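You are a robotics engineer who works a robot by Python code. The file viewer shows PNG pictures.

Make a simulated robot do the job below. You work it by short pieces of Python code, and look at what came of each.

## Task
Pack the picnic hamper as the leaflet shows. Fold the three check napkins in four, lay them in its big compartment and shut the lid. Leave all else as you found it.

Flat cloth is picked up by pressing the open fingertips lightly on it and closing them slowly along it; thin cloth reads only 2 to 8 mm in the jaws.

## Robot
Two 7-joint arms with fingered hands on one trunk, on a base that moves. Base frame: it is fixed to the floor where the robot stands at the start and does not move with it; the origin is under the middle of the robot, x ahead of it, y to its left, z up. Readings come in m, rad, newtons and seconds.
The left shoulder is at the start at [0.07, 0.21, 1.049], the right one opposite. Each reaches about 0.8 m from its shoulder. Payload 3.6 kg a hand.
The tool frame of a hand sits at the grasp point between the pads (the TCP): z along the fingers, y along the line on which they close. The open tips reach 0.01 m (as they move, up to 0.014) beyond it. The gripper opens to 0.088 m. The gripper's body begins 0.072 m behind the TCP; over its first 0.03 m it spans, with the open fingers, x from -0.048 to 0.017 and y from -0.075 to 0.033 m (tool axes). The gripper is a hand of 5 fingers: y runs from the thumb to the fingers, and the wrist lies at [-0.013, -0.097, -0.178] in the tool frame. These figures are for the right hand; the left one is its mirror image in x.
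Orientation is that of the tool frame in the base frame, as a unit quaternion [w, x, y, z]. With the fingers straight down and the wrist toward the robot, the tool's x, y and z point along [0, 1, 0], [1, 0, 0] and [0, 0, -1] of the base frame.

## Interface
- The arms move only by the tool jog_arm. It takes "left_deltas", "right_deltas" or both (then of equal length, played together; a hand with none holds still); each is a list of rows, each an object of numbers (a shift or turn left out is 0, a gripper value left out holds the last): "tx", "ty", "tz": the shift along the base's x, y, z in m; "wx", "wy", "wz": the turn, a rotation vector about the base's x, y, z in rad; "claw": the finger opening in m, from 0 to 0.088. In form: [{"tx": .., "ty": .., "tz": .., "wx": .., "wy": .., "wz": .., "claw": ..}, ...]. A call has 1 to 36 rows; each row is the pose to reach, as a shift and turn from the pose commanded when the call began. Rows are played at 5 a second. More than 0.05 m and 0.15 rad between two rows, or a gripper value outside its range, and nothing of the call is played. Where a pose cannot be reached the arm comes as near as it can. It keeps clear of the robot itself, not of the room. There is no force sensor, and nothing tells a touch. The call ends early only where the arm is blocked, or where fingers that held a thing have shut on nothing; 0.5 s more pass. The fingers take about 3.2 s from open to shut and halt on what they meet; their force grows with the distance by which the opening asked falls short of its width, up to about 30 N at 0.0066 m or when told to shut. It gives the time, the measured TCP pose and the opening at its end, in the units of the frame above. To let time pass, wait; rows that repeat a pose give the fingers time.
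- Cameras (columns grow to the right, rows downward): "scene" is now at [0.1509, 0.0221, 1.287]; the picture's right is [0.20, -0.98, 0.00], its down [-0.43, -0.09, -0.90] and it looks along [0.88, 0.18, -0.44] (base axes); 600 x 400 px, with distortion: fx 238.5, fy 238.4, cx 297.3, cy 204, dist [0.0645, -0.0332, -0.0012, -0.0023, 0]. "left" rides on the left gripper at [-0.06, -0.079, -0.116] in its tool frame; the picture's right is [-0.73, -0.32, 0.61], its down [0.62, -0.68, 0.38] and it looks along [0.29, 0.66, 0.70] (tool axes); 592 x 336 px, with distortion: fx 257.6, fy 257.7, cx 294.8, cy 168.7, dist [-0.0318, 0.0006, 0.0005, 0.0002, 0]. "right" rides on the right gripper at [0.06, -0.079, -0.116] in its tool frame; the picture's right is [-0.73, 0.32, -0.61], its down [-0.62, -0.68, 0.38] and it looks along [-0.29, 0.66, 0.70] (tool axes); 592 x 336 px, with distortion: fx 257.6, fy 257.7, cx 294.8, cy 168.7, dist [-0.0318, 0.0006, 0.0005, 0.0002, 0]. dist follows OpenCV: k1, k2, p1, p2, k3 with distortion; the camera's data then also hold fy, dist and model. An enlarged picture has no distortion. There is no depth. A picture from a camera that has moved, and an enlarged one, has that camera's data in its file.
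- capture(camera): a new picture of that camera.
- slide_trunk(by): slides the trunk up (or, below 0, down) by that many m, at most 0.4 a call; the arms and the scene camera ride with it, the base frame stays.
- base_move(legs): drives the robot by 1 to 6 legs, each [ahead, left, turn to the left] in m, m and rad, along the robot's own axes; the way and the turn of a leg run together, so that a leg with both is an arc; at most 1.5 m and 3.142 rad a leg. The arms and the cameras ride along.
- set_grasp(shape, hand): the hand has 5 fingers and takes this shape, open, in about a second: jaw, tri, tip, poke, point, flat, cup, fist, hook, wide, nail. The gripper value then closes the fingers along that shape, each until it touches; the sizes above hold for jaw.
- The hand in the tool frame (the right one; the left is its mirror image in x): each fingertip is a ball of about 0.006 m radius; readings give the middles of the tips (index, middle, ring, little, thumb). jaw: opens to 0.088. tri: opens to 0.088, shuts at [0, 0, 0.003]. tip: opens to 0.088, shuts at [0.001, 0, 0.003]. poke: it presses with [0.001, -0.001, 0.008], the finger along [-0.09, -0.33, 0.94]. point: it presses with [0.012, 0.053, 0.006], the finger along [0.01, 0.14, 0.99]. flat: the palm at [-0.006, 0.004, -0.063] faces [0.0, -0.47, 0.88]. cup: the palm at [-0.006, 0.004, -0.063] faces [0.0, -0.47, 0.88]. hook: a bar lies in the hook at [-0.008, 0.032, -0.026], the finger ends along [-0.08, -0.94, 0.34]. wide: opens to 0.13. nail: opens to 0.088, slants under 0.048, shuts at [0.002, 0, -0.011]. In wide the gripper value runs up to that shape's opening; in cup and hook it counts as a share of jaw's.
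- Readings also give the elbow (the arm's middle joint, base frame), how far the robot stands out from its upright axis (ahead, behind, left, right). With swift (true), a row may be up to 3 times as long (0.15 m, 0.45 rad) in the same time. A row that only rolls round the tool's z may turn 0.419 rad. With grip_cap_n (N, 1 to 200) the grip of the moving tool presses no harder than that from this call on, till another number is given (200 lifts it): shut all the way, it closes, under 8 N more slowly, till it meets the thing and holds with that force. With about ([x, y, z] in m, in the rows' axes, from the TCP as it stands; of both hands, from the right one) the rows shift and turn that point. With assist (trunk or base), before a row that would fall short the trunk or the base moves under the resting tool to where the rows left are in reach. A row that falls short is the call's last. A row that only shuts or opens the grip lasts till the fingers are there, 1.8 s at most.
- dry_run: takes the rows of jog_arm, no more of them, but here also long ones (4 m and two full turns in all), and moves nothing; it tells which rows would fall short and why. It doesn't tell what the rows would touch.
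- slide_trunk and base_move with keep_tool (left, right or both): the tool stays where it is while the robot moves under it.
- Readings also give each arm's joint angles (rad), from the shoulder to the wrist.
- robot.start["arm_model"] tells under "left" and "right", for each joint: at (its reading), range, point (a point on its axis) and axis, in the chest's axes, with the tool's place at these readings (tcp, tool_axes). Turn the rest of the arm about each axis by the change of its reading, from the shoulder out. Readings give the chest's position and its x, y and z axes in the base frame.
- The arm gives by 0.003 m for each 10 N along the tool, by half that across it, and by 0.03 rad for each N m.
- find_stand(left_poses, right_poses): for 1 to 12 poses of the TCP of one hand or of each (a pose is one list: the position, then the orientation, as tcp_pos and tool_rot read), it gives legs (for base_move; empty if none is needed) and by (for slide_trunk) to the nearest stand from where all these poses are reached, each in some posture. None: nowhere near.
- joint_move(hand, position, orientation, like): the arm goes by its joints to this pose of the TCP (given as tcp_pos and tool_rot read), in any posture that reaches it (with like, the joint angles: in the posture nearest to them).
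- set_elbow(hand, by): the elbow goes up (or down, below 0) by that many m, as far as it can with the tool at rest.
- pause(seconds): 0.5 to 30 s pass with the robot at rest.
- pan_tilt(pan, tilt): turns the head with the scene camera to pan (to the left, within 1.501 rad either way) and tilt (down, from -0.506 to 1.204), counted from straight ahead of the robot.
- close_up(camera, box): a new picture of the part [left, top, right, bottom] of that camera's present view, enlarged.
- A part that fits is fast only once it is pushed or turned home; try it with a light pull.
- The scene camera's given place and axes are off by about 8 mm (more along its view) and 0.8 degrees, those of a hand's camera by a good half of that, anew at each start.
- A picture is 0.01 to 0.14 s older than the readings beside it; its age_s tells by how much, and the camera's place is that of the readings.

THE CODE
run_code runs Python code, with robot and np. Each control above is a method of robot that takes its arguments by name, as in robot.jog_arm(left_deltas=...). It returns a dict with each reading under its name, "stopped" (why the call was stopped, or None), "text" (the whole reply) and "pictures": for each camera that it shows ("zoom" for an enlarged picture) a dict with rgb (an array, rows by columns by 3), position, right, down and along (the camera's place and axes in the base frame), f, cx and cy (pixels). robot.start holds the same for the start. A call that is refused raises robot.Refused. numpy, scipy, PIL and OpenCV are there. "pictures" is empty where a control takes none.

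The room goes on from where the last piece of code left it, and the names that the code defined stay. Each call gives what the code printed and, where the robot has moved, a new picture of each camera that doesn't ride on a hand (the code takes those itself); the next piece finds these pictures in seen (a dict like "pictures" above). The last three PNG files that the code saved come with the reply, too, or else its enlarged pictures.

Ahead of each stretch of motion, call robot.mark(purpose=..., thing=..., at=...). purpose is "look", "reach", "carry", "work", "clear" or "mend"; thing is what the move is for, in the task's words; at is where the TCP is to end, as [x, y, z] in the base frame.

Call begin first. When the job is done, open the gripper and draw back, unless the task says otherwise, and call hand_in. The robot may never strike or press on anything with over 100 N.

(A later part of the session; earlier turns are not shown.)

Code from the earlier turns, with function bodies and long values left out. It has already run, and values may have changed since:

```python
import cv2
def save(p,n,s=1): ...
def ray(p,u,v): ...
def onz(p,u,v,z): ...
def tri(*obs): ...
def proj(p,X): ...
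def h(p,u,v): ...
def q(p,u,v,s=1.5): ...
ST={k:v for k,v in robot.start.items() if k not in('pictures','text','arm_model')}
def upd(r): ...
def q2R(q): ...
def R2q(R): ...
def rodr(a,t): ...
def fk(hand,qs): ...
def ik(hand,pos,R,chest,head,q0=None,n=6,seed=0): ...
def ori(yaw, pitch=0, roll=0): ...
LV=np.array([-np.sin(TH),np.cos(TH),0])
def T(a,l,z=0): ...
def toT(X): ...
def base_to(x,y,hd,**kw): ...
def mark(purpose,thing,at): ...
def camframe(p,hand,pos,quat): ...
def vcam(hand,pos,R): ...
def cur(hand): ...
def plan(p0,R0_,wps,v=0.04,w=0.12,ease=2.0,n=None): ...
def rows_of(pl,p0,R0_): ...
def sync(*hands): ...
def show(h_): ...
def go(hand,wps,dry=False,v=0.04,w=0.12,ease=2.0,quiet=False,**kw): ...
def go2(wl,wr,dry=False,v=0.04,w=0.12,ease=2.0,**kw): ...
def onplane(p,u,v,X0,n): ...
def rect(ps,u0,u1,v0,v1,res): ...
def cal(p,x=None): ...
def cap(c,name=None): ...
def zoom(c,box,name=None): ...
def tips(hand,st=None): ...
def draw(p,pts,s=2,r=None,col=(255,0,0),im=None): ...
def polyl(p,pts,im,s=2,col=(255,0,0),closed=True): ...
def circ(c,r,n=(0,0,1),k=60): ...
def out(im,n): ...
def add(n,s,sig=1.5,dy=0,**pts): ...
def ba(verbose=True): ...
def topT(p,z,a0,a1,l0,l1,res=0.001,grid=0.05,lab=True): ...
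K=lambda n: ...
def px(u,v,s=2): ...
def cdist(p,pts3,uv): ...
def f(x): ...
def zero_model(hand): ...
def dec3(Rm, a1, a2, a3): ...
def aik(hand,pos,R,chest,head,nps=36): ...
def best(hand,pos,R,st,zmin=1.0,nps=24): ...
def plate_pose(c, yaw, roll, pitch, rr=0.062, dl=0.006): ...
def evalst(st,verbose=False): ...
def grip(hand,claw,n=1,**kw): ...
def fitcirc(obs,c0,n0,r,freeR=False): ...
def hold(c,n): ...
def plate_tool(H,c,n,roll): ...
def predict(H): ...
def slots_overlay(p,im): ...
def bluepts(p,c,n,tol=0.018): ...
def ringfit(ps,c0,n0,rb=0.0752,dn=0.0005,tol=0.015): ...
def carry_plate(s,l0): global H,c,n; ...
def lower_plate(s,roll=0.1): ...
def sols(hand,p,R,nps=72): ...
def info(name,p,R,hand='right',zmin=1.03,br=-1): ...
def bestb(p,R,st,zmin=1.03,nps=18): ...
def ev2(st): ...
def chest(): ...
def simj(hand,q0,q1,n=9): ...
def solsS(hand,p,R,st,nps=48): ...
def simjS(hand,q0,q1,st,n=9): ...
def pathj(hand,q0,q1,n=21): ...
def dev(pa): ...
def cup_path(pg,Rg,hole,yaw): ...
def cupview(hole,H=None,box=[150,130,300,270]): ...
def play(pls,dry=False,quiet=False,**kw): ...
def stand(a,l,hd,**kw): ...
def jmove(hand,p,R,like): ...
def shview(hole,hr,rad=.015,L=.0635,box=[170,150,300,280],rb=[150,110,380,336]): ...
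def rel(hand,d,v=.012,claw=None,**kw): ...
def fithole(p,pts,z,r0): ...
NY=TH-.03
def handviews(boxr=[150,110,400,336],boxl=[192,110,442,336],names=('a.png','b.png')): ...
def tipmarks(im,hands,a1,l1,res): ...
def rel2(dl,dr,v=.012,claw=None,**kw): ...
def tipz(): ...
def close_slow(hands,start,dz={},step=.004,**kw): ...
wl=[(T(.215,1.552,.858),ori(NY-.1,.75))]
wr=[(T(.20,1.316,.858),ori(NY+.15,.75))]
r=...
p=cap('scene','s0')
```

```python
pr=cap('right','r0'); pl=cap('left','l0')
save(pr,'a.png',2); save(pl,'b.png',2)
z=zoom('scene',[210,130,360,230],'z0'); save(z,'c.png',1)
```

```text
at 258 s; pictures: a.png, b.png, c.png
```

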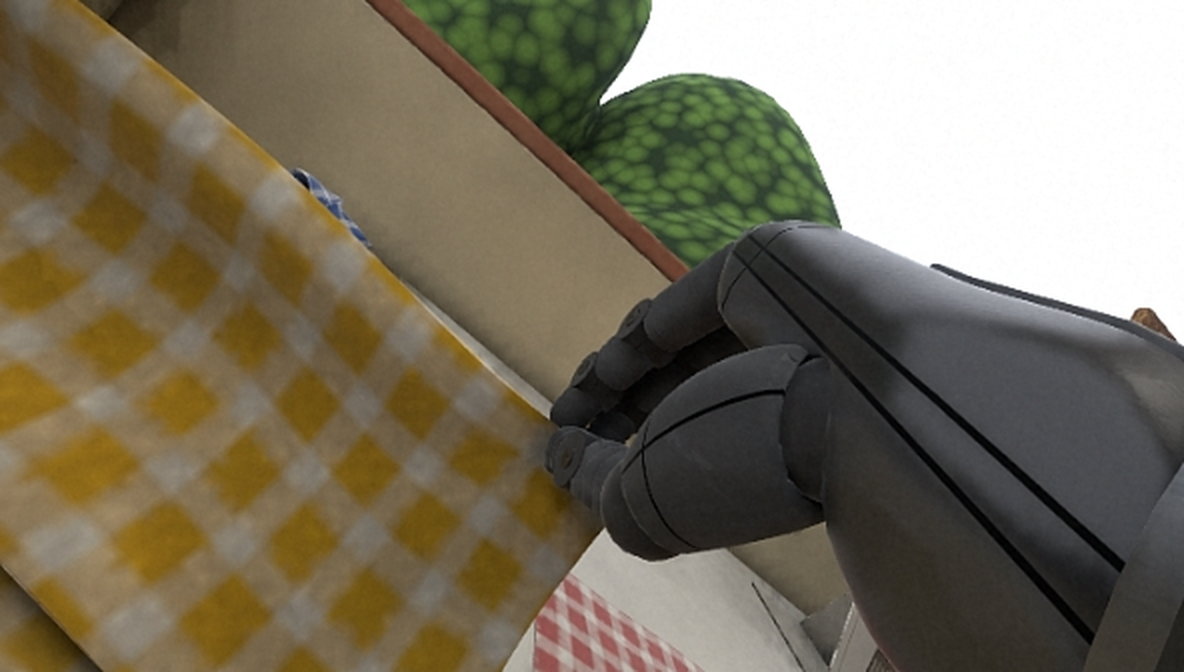

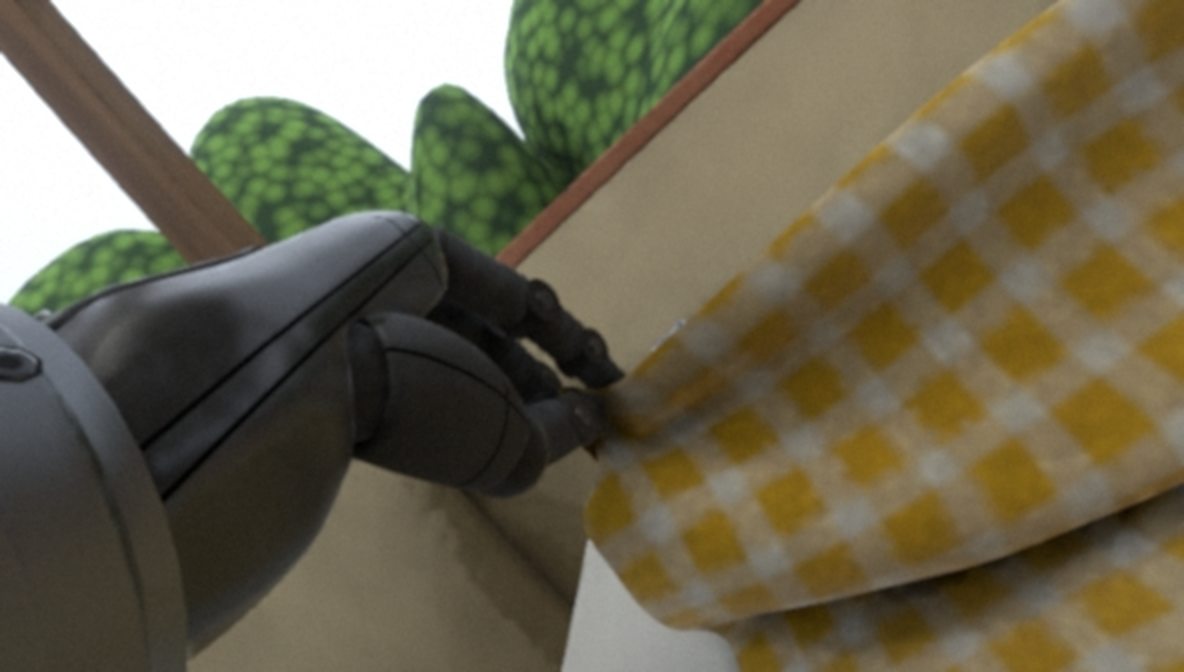

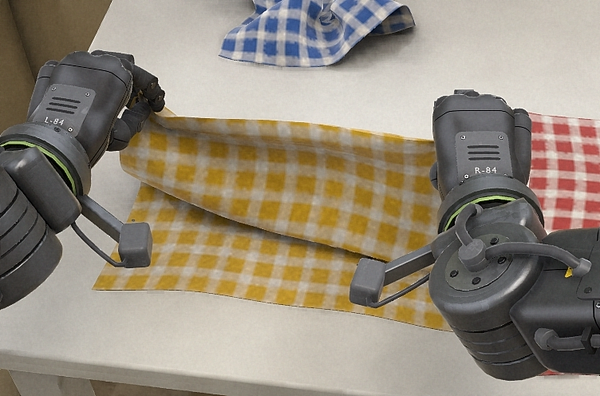

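```python
for u,v in [(605,430),(587,520),(620,580),(660,620),(720,632),(740,672)]:
    for l in (1.57,1.585):
        print(u,v,l,np.round(toT(onplane(pl,*px(u,v),T(0.2,l,0.8),LV)),3),end=' | ')
    print()
for u,v in [(160,110),(122,150),(120,170),(140,186),(115,240),(93,289)]:
    print(u,v,np.round(toT(onplane(z,u,v,T(0.2,1.58,0.8),LV)),3), np.round(toT(onz(z,u,v,0.753)),3))
for u,v in [(600,530),(560,580),(500,670)]:
    print(u,v,np.round(toT(onplane(pr,*px(u,v),T(0.2,1.29,0.8),LV)),3))
```

```text
605 430 1.57 [0.293 1.57  0.836] | 605 430 1.585 [0.348 1.585 0.824] | 
587 520 1.57 [0.212 1.57  0.837] | 587 520 1.585 [0.246 1.585 0.825] | 
620 580 1.57 [0.201 1.57  0.822] | 620 580 1.585 [0.232 1.585 0.806] | 
660 620 1.57 [0.202 1.57  0.804] | 660 620 1.585 [0.234 1.585 0.784] | 
720 632 1.57 [0.23  1.57  0.771] | 720 632 1.585 [0.268 1.585 0.743] | 
740 672 1.57 [0.219 1.57  0.764] | 740 672 1.585 [0.255 1.585 0.734] | 
160 110 [0.33 1.58 0.76] [0.338 1.583 0.753]
122 150 [0.227 1.58  0.807] [0.281 1.605 0.753]
120 170 [0.213 1.58  0.797] [0.256 1.6   0.753]
140 186 [0.244 1.58  0.747] [0.239 1.578 0.753]
115 240 [0.169 1.58  0.76 ] [0.175 1.583 0.753]
93 289 [0.11 1.58 0.77] [0.122 1.587 0.753]
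600 530 [0.211 1.29  0.842]
560 580 [0.208 1.29  0.824]
500 670 [0.196 1.29  0.797]
at 258 s; pictures: none, as the robot has not moved
```

```python
print(toT(tri((pl,*px(722,634)),(z,140,186))[0]),tri((pl,*px(722,634)),(z,140,186))[1])
print(toT(tri((pl,*px(660,620)),(z,121,170))[0]),tri((pl,*px(660,620)),(z,121,170))[1])
wl=[(T(0.178,1.557,0.832),ori(NY-.1,.83)),(T(0.15,1.56,0.79),ori(NY-.1,.9))]
wr=[(T(0.162,1.321,0.832),ori(NY+.15,.83)),(T(0.133,1.324,0.79),ori(NY+.15,.9))]
r=go2(wl,wr,dry=True,v=.02)
```

```text
[0.2079 1.5628 0.7858] [0.0012, 0.0012]
[0.2162 1.5787 0.795 ] [0.0018, 0.0018]
dry 7 rows: every row is in reach
left fingertips at the last pose, as now bent (base frame): [[0.615, 1.404, 0.794], [0.612, 1.424, 0.794], [0.607, 1.438, 0.792], [0.6, 1.451, 0.799], [0.607, 1.413, 0.792]]
right fingertips at the last pose, as now bent (base frame): [[0.632, 1.186, 0.797], [0.633, 1.173, 0.795], [0.631, 1.158, 0.793], [0.628, 1.144, 0.801], [0.622, 1.18, 0.791]]
at 258 s; pictures: scene
```

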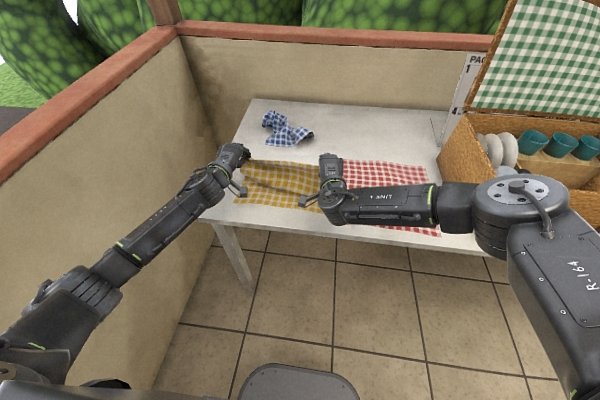

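```python
mark('work','yellow check napkin (first fold)',wr[-1][0])
r=go2(wl,wr,v=.02); show('left'); show('right')
pr=cap('right','r1'); pl=cap('left','l1')
save(pr,'a.png',2); save(pl,'b.png',2)
z=zoom('scene',[200,140,360,246],'z1'); save(z,'c.png',2)
```

```text
left T [0.1496 1.5596 0.7903] err mm [-0.3 -0.4  0.3] rot 0.007 gap 0.0027 q [0.072, 0.29, -0.093, 1.478, -0.731, 0.045, 1.026] elbow [-0.34  1.61  0.87]
right T [0.1329 1.3241 0.79  ] err mm [-0.1  0.1  0. ] rot 0.003 gap 0.0065 q [1.005, 0.237, -1.915, 1.346, -0.677, -1.243, 2.128] elbow [-0.15  1.06  0.99]
left T [0.1496 1.5596 0.7903] err mm [-0.3 -0.4  0.3] rot 0.007 gap 0.0027 q [0.072, 0.29, -0.093, 1.478, -0.731, 0.045, 1.026] elbow [-0.34  1.61  0.87]
right T [0.1329 1.3241 0.79  ] err mm [-0.1  0.1  0. ] rot 0.003 gap 0.0065 q [1.005, 0.237, -1.915, 1.346, -0.677, -1.243, 2.128] elbow [-0.15  1.06  0.99]
at 260 s; pictures: scene, a.png, b.png, c.png
```

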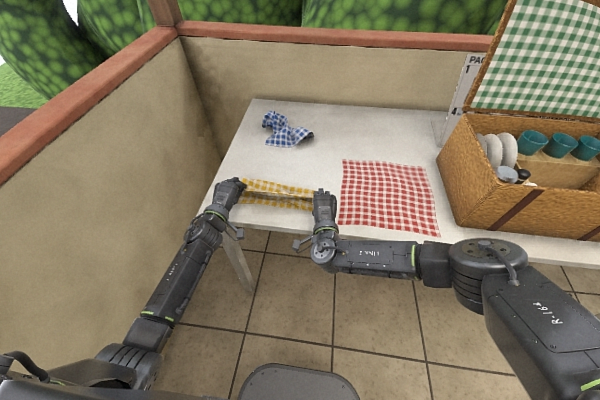

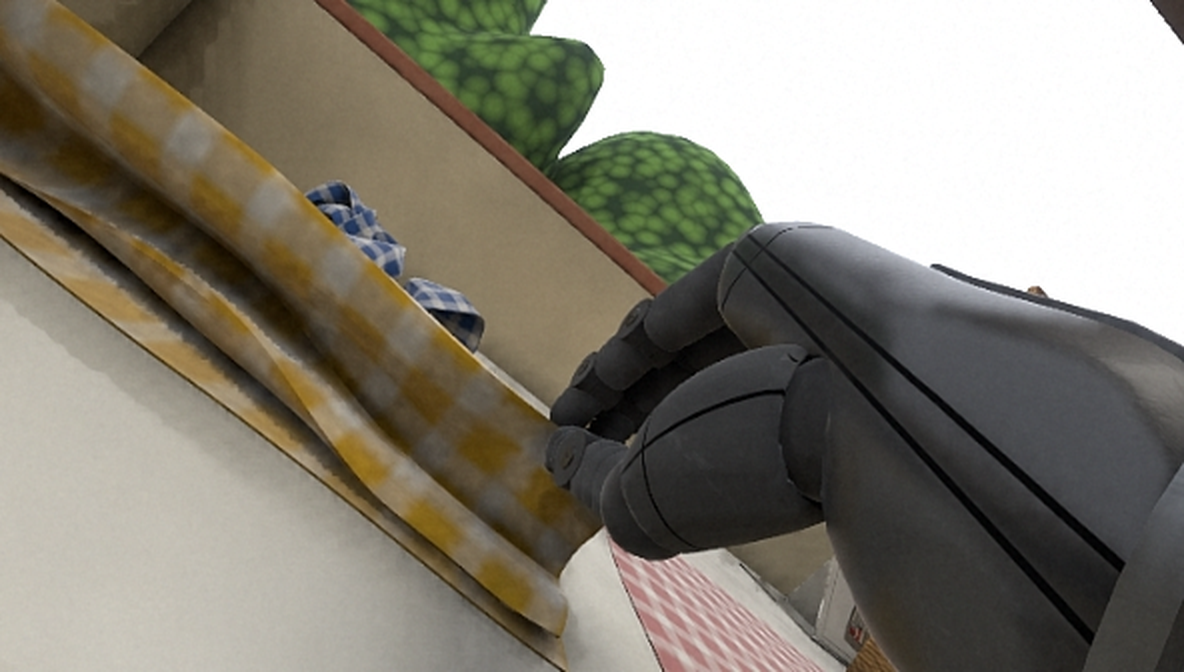

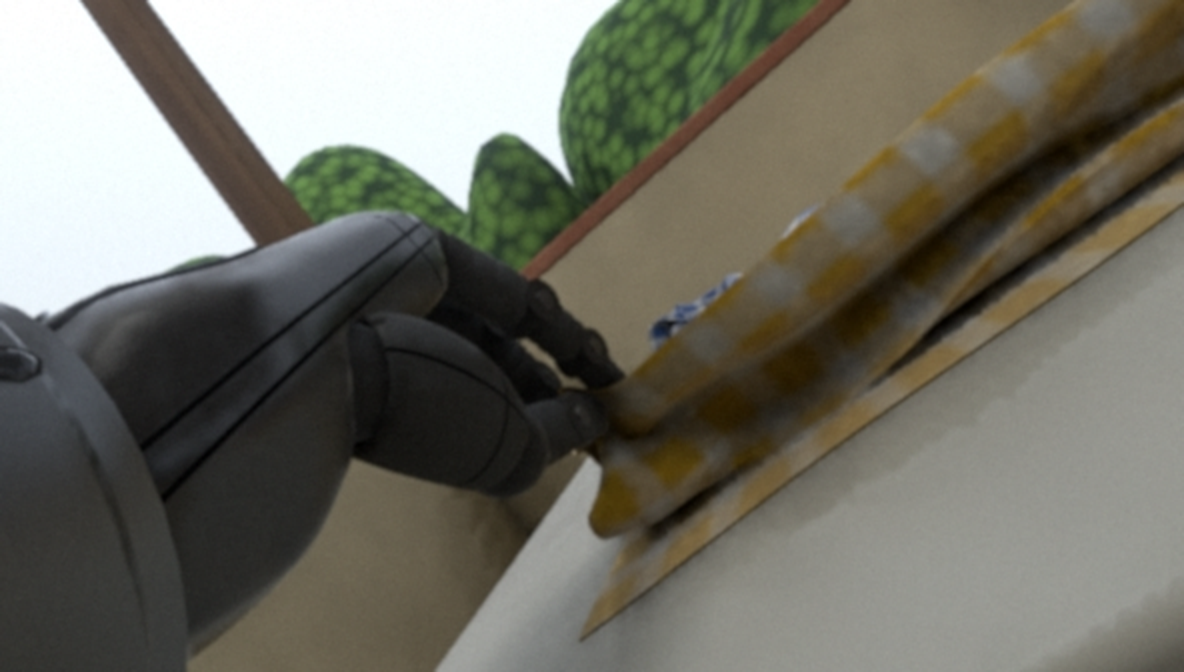

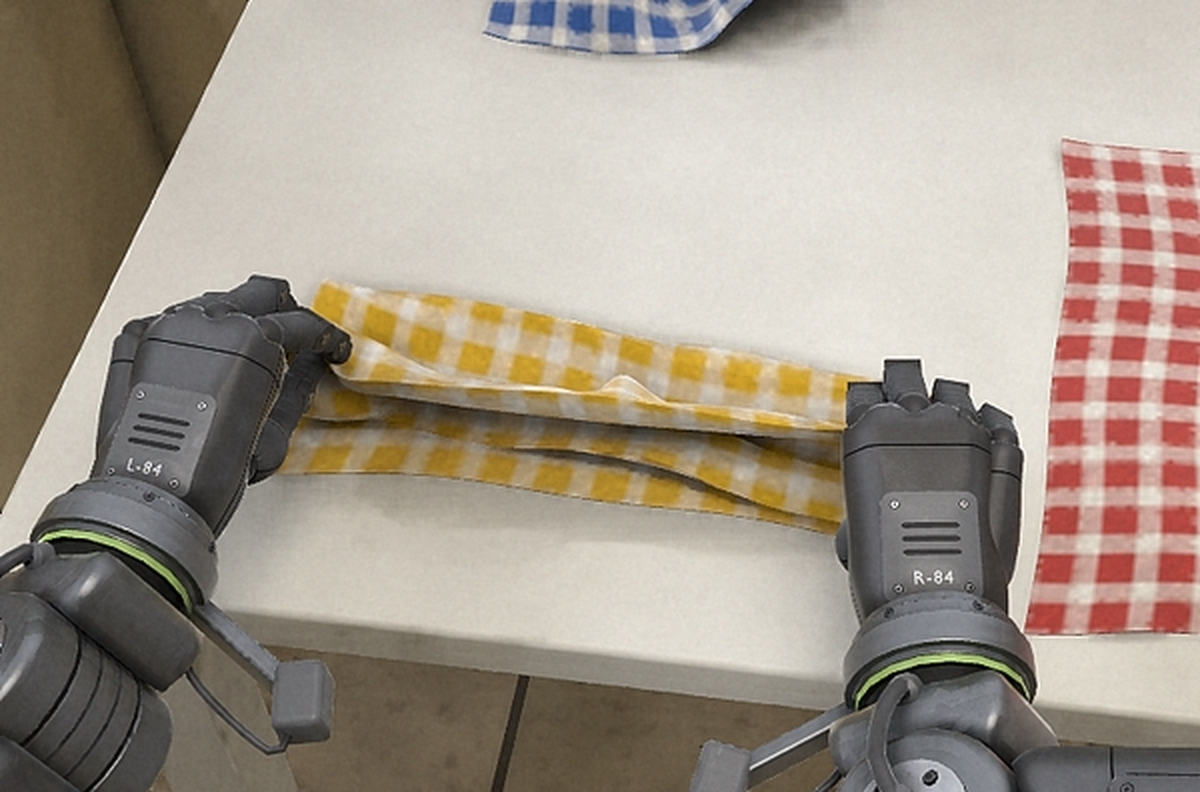

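```python
for nm,u,v,zz in [('farloopL',325,283,.765),('farloopM',600,327,.765),('farloopR',860,378,.765),('z-crease L',320,420,.76),('z-crease M',600,452,.765),('z-crease R',838,518,.76),('near edge L',285,473,.753),('near edge M',600,500,.753),('near edge R',838,532,.753),('tail bump',620,376,.79),('top',600,420,.79)]:
    print(nm,np.round(toT(onz(z,*px(u,v),zz)),3))
print('NL',np.round(toT(onz(pl,*px(581,640),.753)),3),'crease end',np.round(toT(onz(pl,*px(598,535),.76)),3))
print('NR',np.round(toT(onz(pr,*px(567,671),.753)),3),'crease end',np.round(toT(onz(pr,*px(560,636),.757)),3))
handviews([200,150,400,336],[200,150,400,336])
```

```text
farloopL [0.224 1.577 0.765]
farloopM [0.21  1.449 0.765]
farloopR [0.193 1.332 0.765]
z-crease L [0.148 1.561 0.76 ]
z-crease M [0.14  1.438 0.765]
z-crease R [0.12  1.336 0.76 ]
near edge L [0.124 1.571 0.753]
near edge M [0.124 1.436 0.753]
near edge R [0.118 1.336 0.753]
tail bump [0.161 1.431 0.79 ]
top [0.137 1.436 0.79 ]
NL [0.12  1.585 0.753] crease end [0.165 1.584 0.76 ]
NR [0.107 1.3   0.753] crease end [0.111 1.305 0.757]
at 260 s; pictures: a.png, b.png
```

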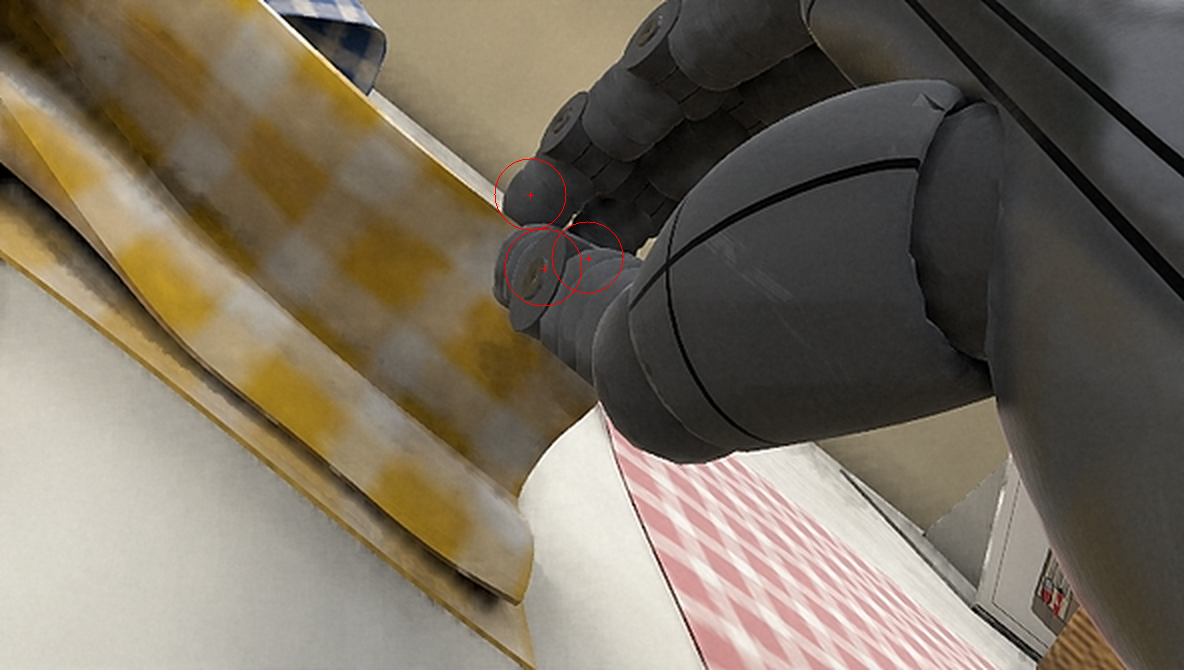

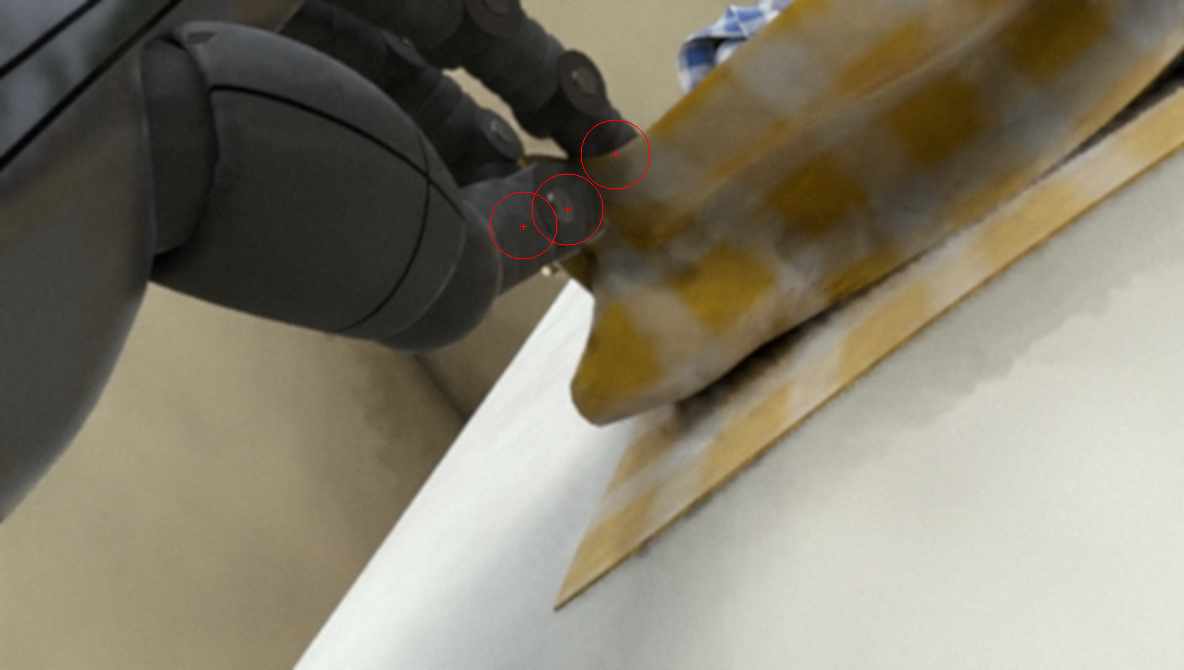

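```python
aL,aR=0.122,0.107
def PW(x,zz,pt,l=(1.557,1.321)):
    return (T(aL+x,l[0],.752+zz),ori(NY-.1,pt)),(T(aR+x,l[1],.752+zz),ori(NY+.15,pt))
W=[PW(.07,.13,.85),PW(.11,.162,.8,(1.553,1.317)),PW(.175,.112,.8,(1.551,1.315))]
wl=[w[0] for w in W]; wr=[w[1] for w in W]
r=go2(wl,wr,dry=True,v=.025)
```

```text
dry 12 rows: every row is in reach
left fingertips at the last pose, as now bent (base frame): [[0.762, 1.416, 0.867], [0.759, 1.436, 0.868], [0.754, 1.45, 0.866], [0.748, 1.463, 0.873], [0.754, 1.425, 0.866]]
right fingertips at the last pose, as now bent (base frame): [[0.782, 1.198, 0.87], [0.782, 1.185, 0.869], [0.781, 1.17, 0.867], [0.778, 1.156, 0.875], [0.771, 1.192, 0.865]]
at 260 s; pictures: scene
```

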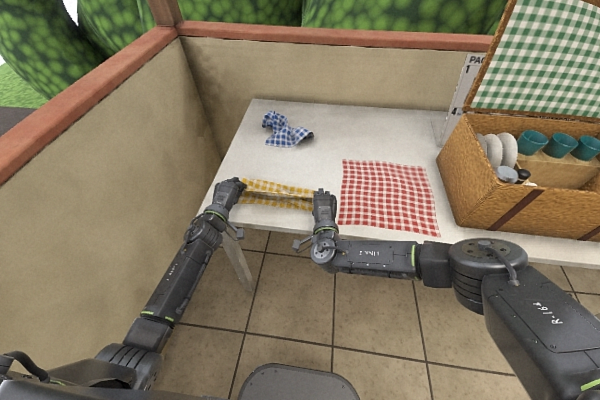

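```python
mark('mend','yellow check napkin (take out the extra crease)',wr[-1][0])
r=go2(wl,wr,v=.025)
pr=cap('right','r2'); pl=cap('left','l2')
save(pr,'a.png',2); save(pl,'b.png',2)
z=zoom('scene',[200,125,360,231],'z2'); save(z,'c.png',2)
```

```text
left T [0.2968 1.5503 0.8637] err mm [-0.1 -0.7 -0.3] rot 0.004 gap 0.0027 q [0.705, 0.433, -0.592, 1.025, -0.349, -0.131, 1.033] elbow [-0.18  1.64  0.96]
right T [0.2817 1.315  0.864 ] err mm [-0.3 -0.1  0. ] rot 0.002 gap 0.0065 q [1.166, 0.091, -1.696, 0.859, -0.482, -0.714, 2.016] elbow [-0.12  1.1   1.03]
at 263 s; pictures: scene, a.png, b.png, c.png
```

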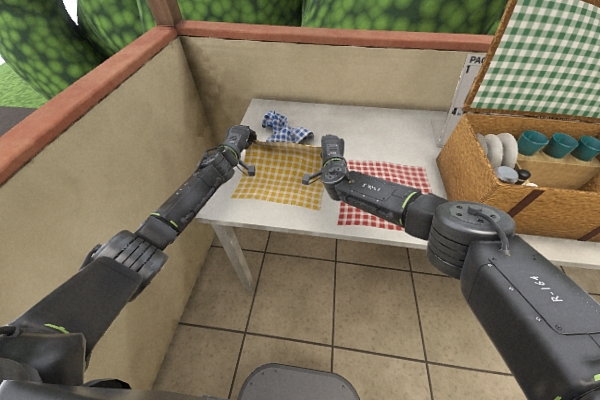

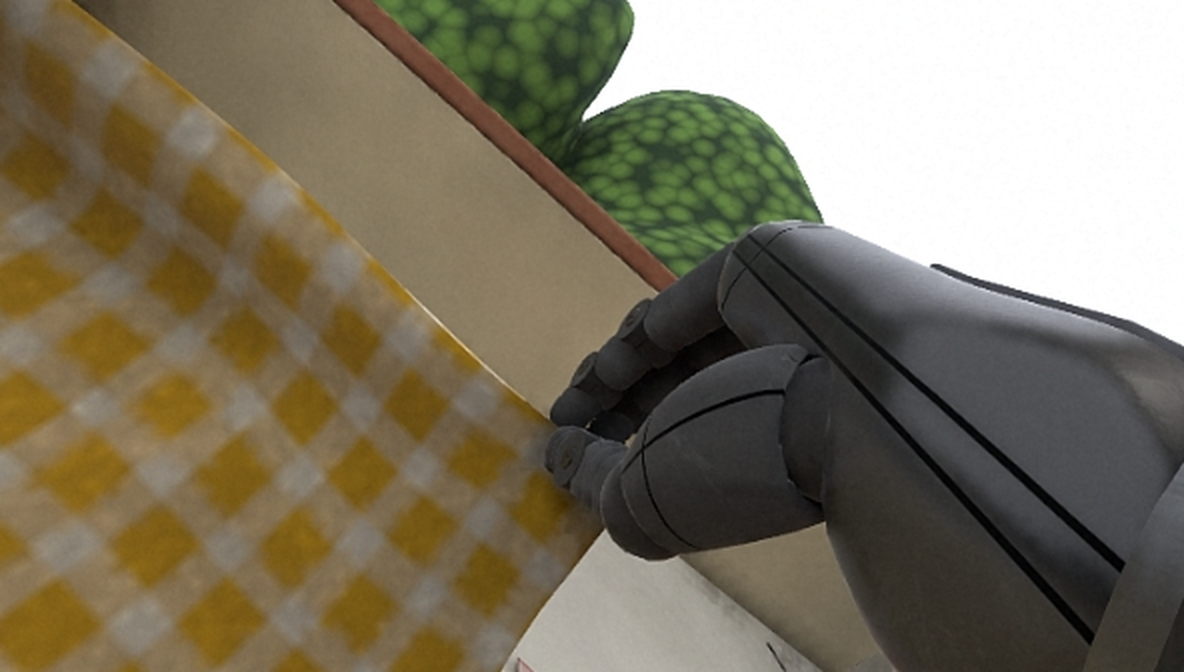

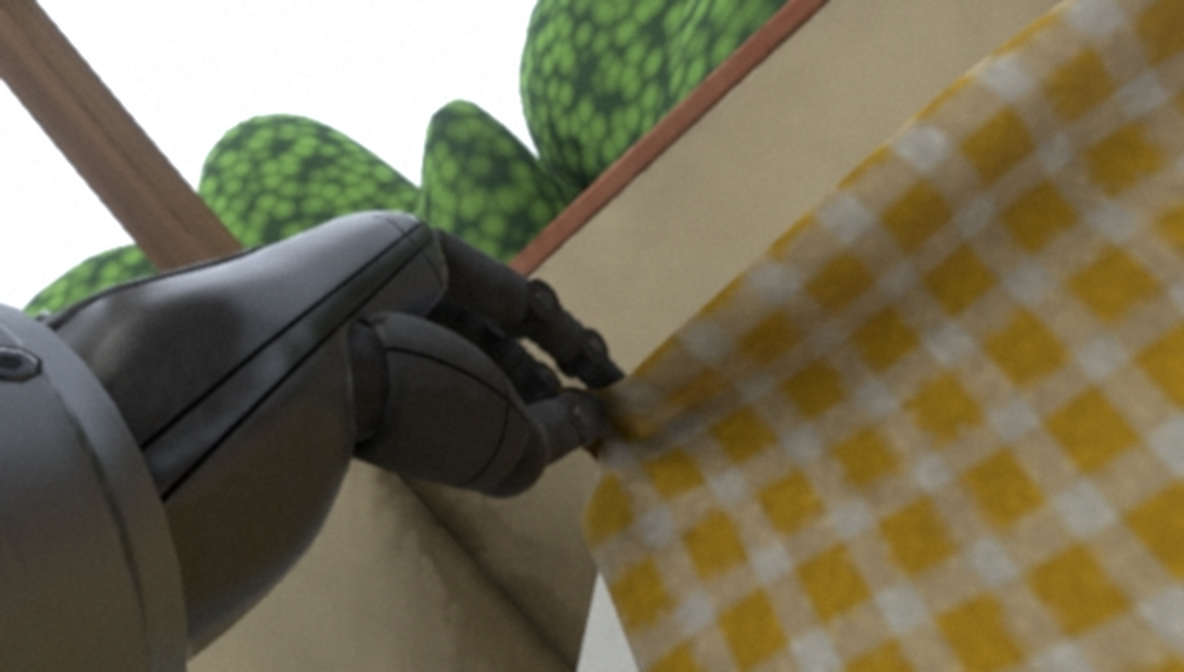

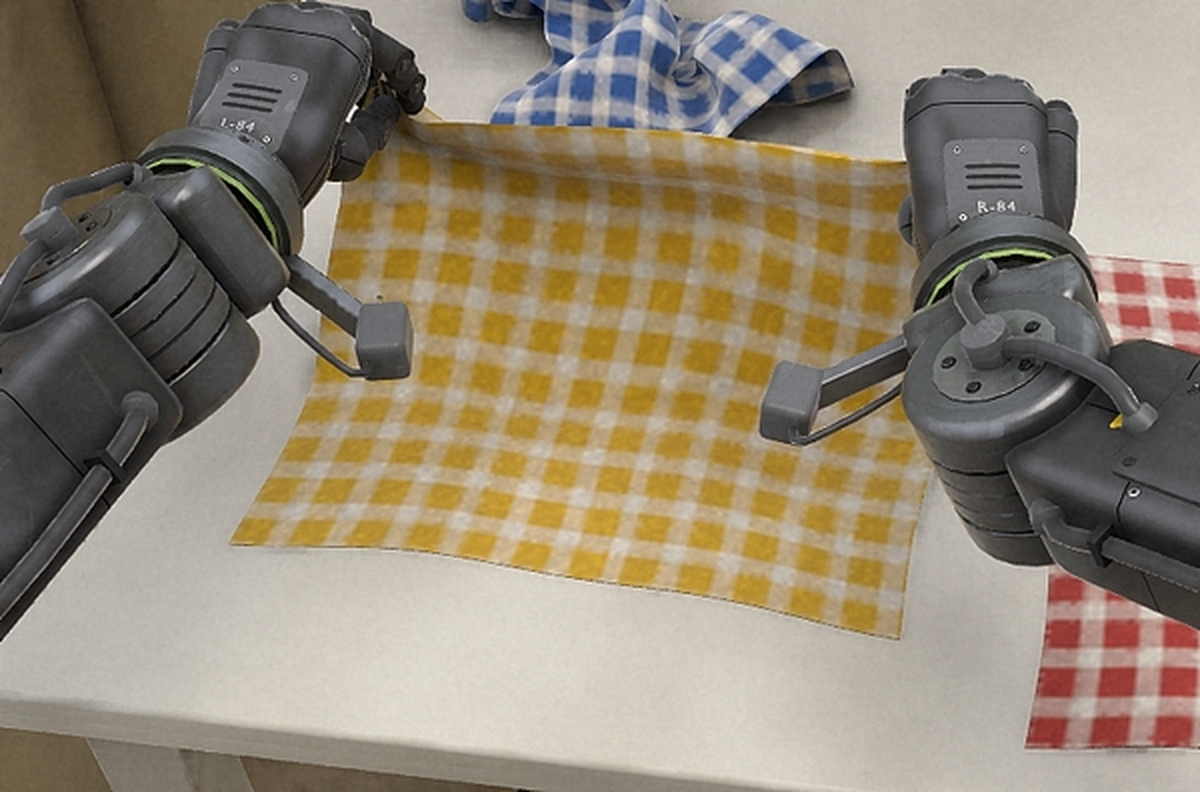

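```python
z=zoom('scene',[228,135,328,215],'z2b'); im=cv2.resize(z['rgb'],None,fx=2,fy=2,interpolation=cv2.INTER_CUBIC); print(z['rgb'].shape)
out(im,'a.png')
out(topT(z,.753,0.05,0.45,1.24,1.64,res=.0005),'b.png')
```

```text
(396, 600, 3)
at 263 s; pictures: a.png, b.png
```

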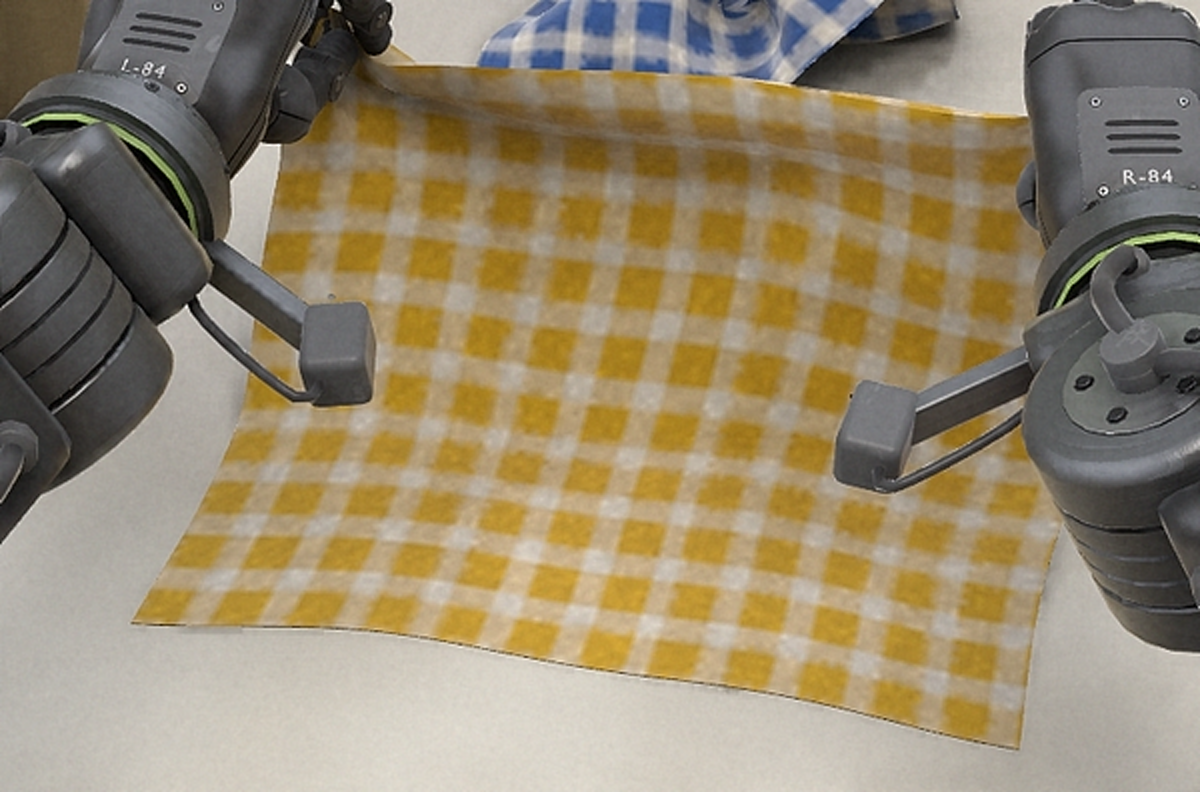

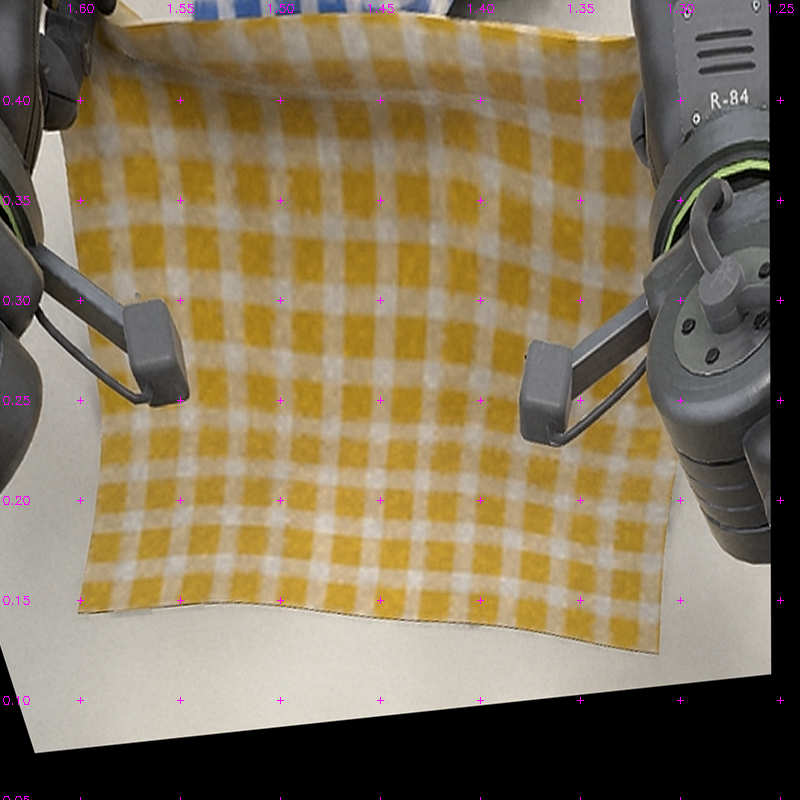

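```python
Lc={2:[(672,472),(712,543),(750,625)],3:[(745,432),(790,500),(835,575),(880,660)],4:[(812,385),(862,455),(915,535),(965,620)],5:[(885,338),(945,405),(1005,480),(1065,565)]}
Sc={2:[(380,122),(370,190),(358,252)],3:[(450,130),(440,198),(430,255),(420,325)],4:[(518,140),(512,205),(503,270),(487,335)],5:[(587,152),(582,215),(570,280),(552,350)]}
for c in Lc:
    for a_,b_ in zip(Lc[c],Sc[c]):
        X,e=tri((pl,*px(*a_)),(z,*px(*b_))); print(c,np.round(toT(X),3),e)
print([np.round(toT(t),3) for t in tips('left')])
```

```text
2 [0.301 1.541 0.837] [0.0003, 0.0003]
2 [0.286 1.543 0.819] [0.001, 0.001]
2 [0.273 1.546 0.803] [0.0012, 0.0012]
3 [0.304 1.517 0.832] [0.001, 0.001]
3 [0.287 1.519 0.816] [0.0012, 0.0012]
3 [0.274 1.521 0.802] [0.0015, 0.0015]
3 [0.247 1.521 0.798] [0.0014, 0.0014]
4 [0.301 1.494 0.832] [0.0008, 0.0008]
4 [0.292 1.496 0.812] [0.0005, 0.0005]
4 [0.28  1.499 0.793] [0.0, 0.0]
4 [0.265 1.504 0.779] [0.0016, 0.0016]
5 [0.3  1.47 0.83] [0.0005, 0.0005]
5 [0.291 1.472 0.81 ] [0.0007, 0.0007]
5 [0.277 1.475 0.793] [0.0001, 0.0001]
5 [0.261 1.48  0.778] [0.0024, 0.0024]
[array([0.304, 1.538, 0.867]), array([0.304, 1.558, 0.868]), array([0.301, 1.573, 0.866]), array([0.295, 1.586, 0.873]), array([0.297, 1.548, 0.866])]
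at 263 s; pictures: none, as the robot has not moved
```

```python
aL,aR=0.144,0.123
W=[PW(.150,.094,.9,(1.558,1.322)),PW(.115,.082,.95,(1.567,1.331))]
wl=[w[0] for w in W]; wr=[w[1] for w in W]
r=go2(wl,wr,dry=True,v=.015)
if 'every row is in reach' in r['text']:
    mark('work','yellow check napkin (first fold)',wr[-1][0])
    r=go2(wl,wr,v=.015)
    pr=cap('right','r3'); pl=cap('left','l3')
    save(pr,'a.png',2); save(pl,'b.png',2)
    z=zoom('scene',[215,135,335,215],'z3'); save(z,'c.png',2)
```

```text
dry 7 rows: every row is in reach
left fingertips at the last pose, as now bent (base frame): [[0.721, 1.427, 0.838], [0.719, 1.447, 0.839], [0.714, 1.46, 0.836], [0.706, 1.473, 0.842], [0.714, 1.435, 0.836]]
right fingertips at the last pose, as now bent (base frame): [[0.735, 1.208, 0.842], [0.736, 1.194, 0.84], [0.734, 1.18, 0.837], [0.731, 1.165, 0.845], [0.725, 1.202, 0.835]]
left T [0.2589 1.5663 0.8335] err mm [-0.  -0.7 -0.5] rot 0.008 gap 0.0027 q [0.459, 0.267, -0.155, 1.073, -0.538, 0.124, 0.845] elbow [-0.23  1.6   0.91]
right T [0.2385 1.3308 0.8339] err mm [ 0.6 -0.1 -0.1] rot 0.002 gap 0.0065 q [1.037, 0.089, -1.719, 0.922, -0.77, -0.92, 2.187] elbow [-0.14  1.1   1.  ]
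at 265 s; pictures: scene, a.png, b.png, c.png
```

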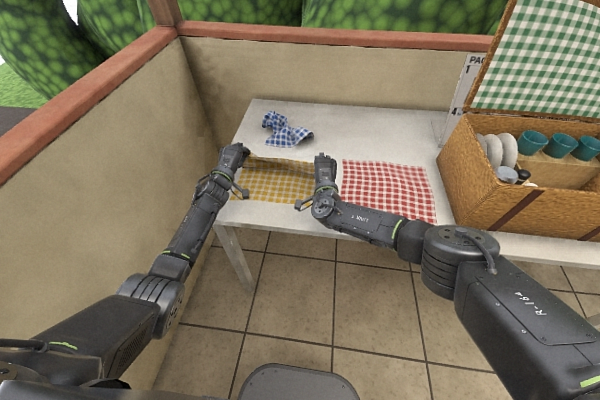

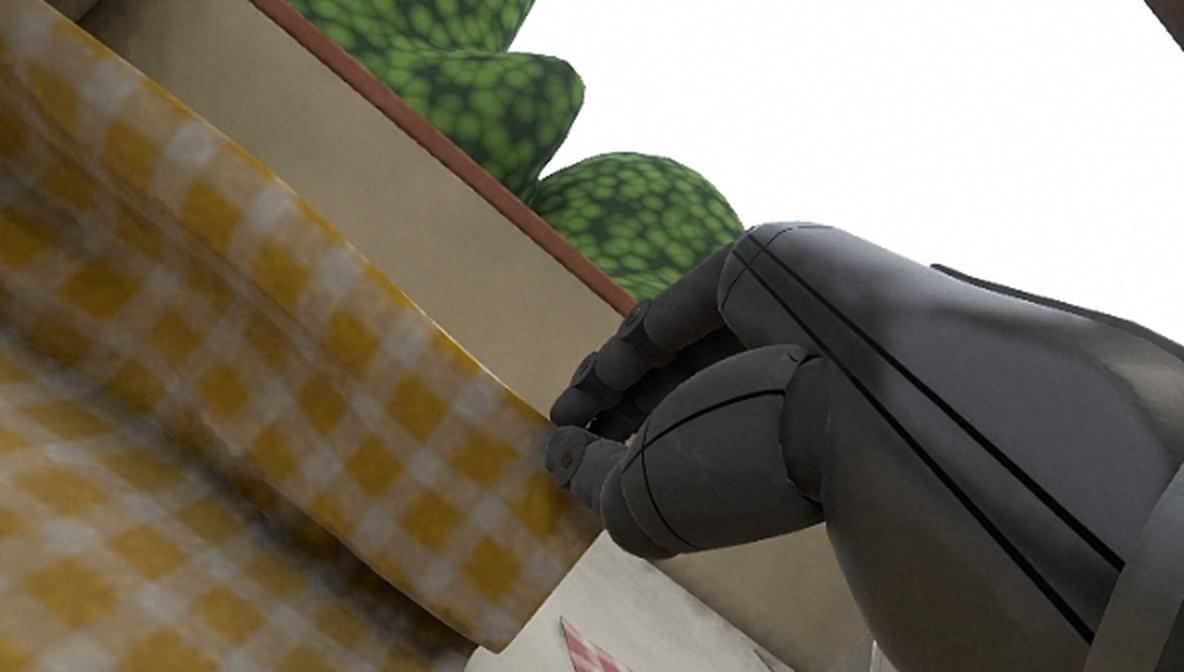

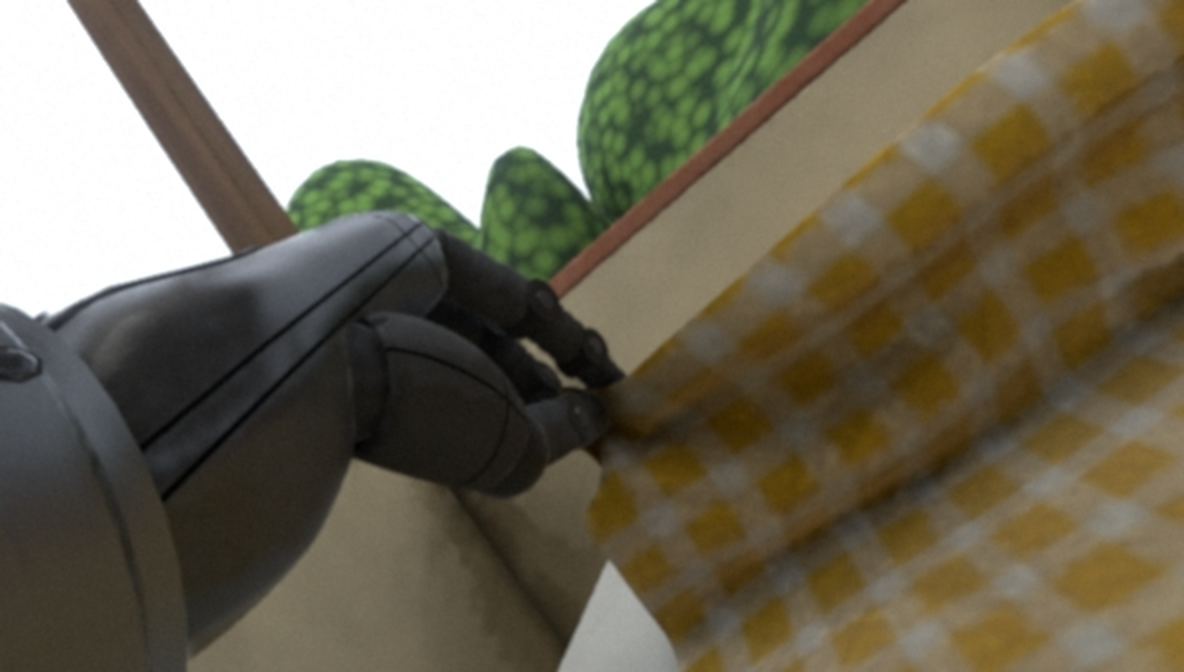

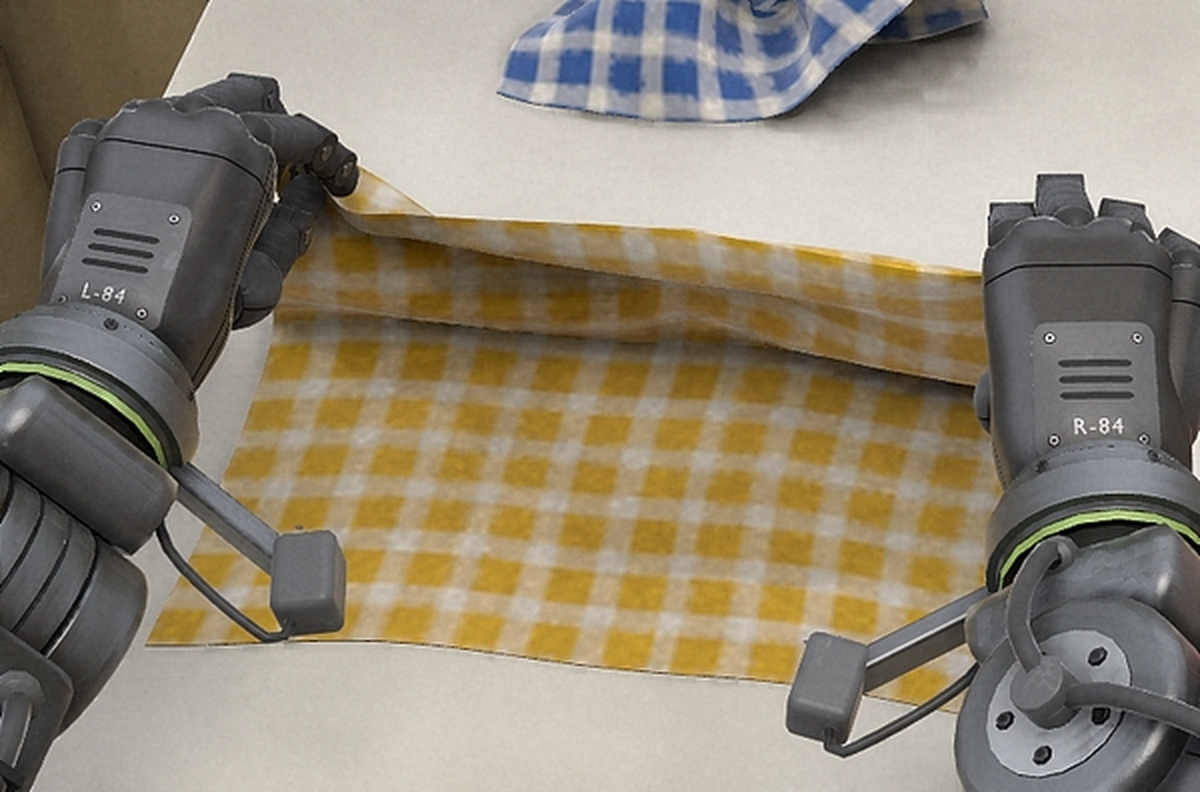

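```python
W=[PW(.075,.068,.95,(1.572,1.336)),PW(.045,.036,.9,(1.575,1.339))]
wl=[w[0] for w in W]; wr=[w[1] for w in W]
r=go2(wl,wr,dry=True,v=.015)
if 'every row is in reach' in r['text']:
    mark('work','yellow check napkin (first fold)',wr[-1][0])
    r=go2(wl,wr,v=.015)
    pr=cap('right','r4'); pl=cap('left','l4')
    save(pr,'a.png',2); save(pl,'b.png',2)
    z=zoom('scene',[215,145,335,225],'z4'); save(z,'c.png',2)
```

```text
dry 8 rows: every row is in reach
left fingertips at the last pose, as now bent (base frame): [[0.651, 1.425, 0.792], [0.649, 1.445, 0.792], [0.644, 1.458, 0.79], [0.636, 1.471, 0.797], [0.643, 1.433, 0.79]]
right fingertips at the last pose, as now bent (base frame): [[0.665, 1.206, 0.795], [0.666, 1.193, 0.793], [0.664, 1.178, 0.791], [0.661, 1.163, 0.799], [0.655, 1.2, 0.789]]
left T [0.1888 1.5745 0.788 ] err mm [-0.1 -0.5  0. ] rot 0.003 gap 0.0027 q [0.215, 0.307, -0.12, 1.288, -0.515, 0.105, 0.84] elbow [-0.3   1.62  0.88]
right T [0.1678 1.3389 0.7882] err mm [-0.2 -0.1  0.2] rot 0.002 gap 0.0065 q [0.949, 0.159, -1.782, 1.147, -0.745, -1.094, 2.122] elbow [-0.16  1.08  0.97]
at 267 s; pictures: scene, a.png, b.png, c.png
```

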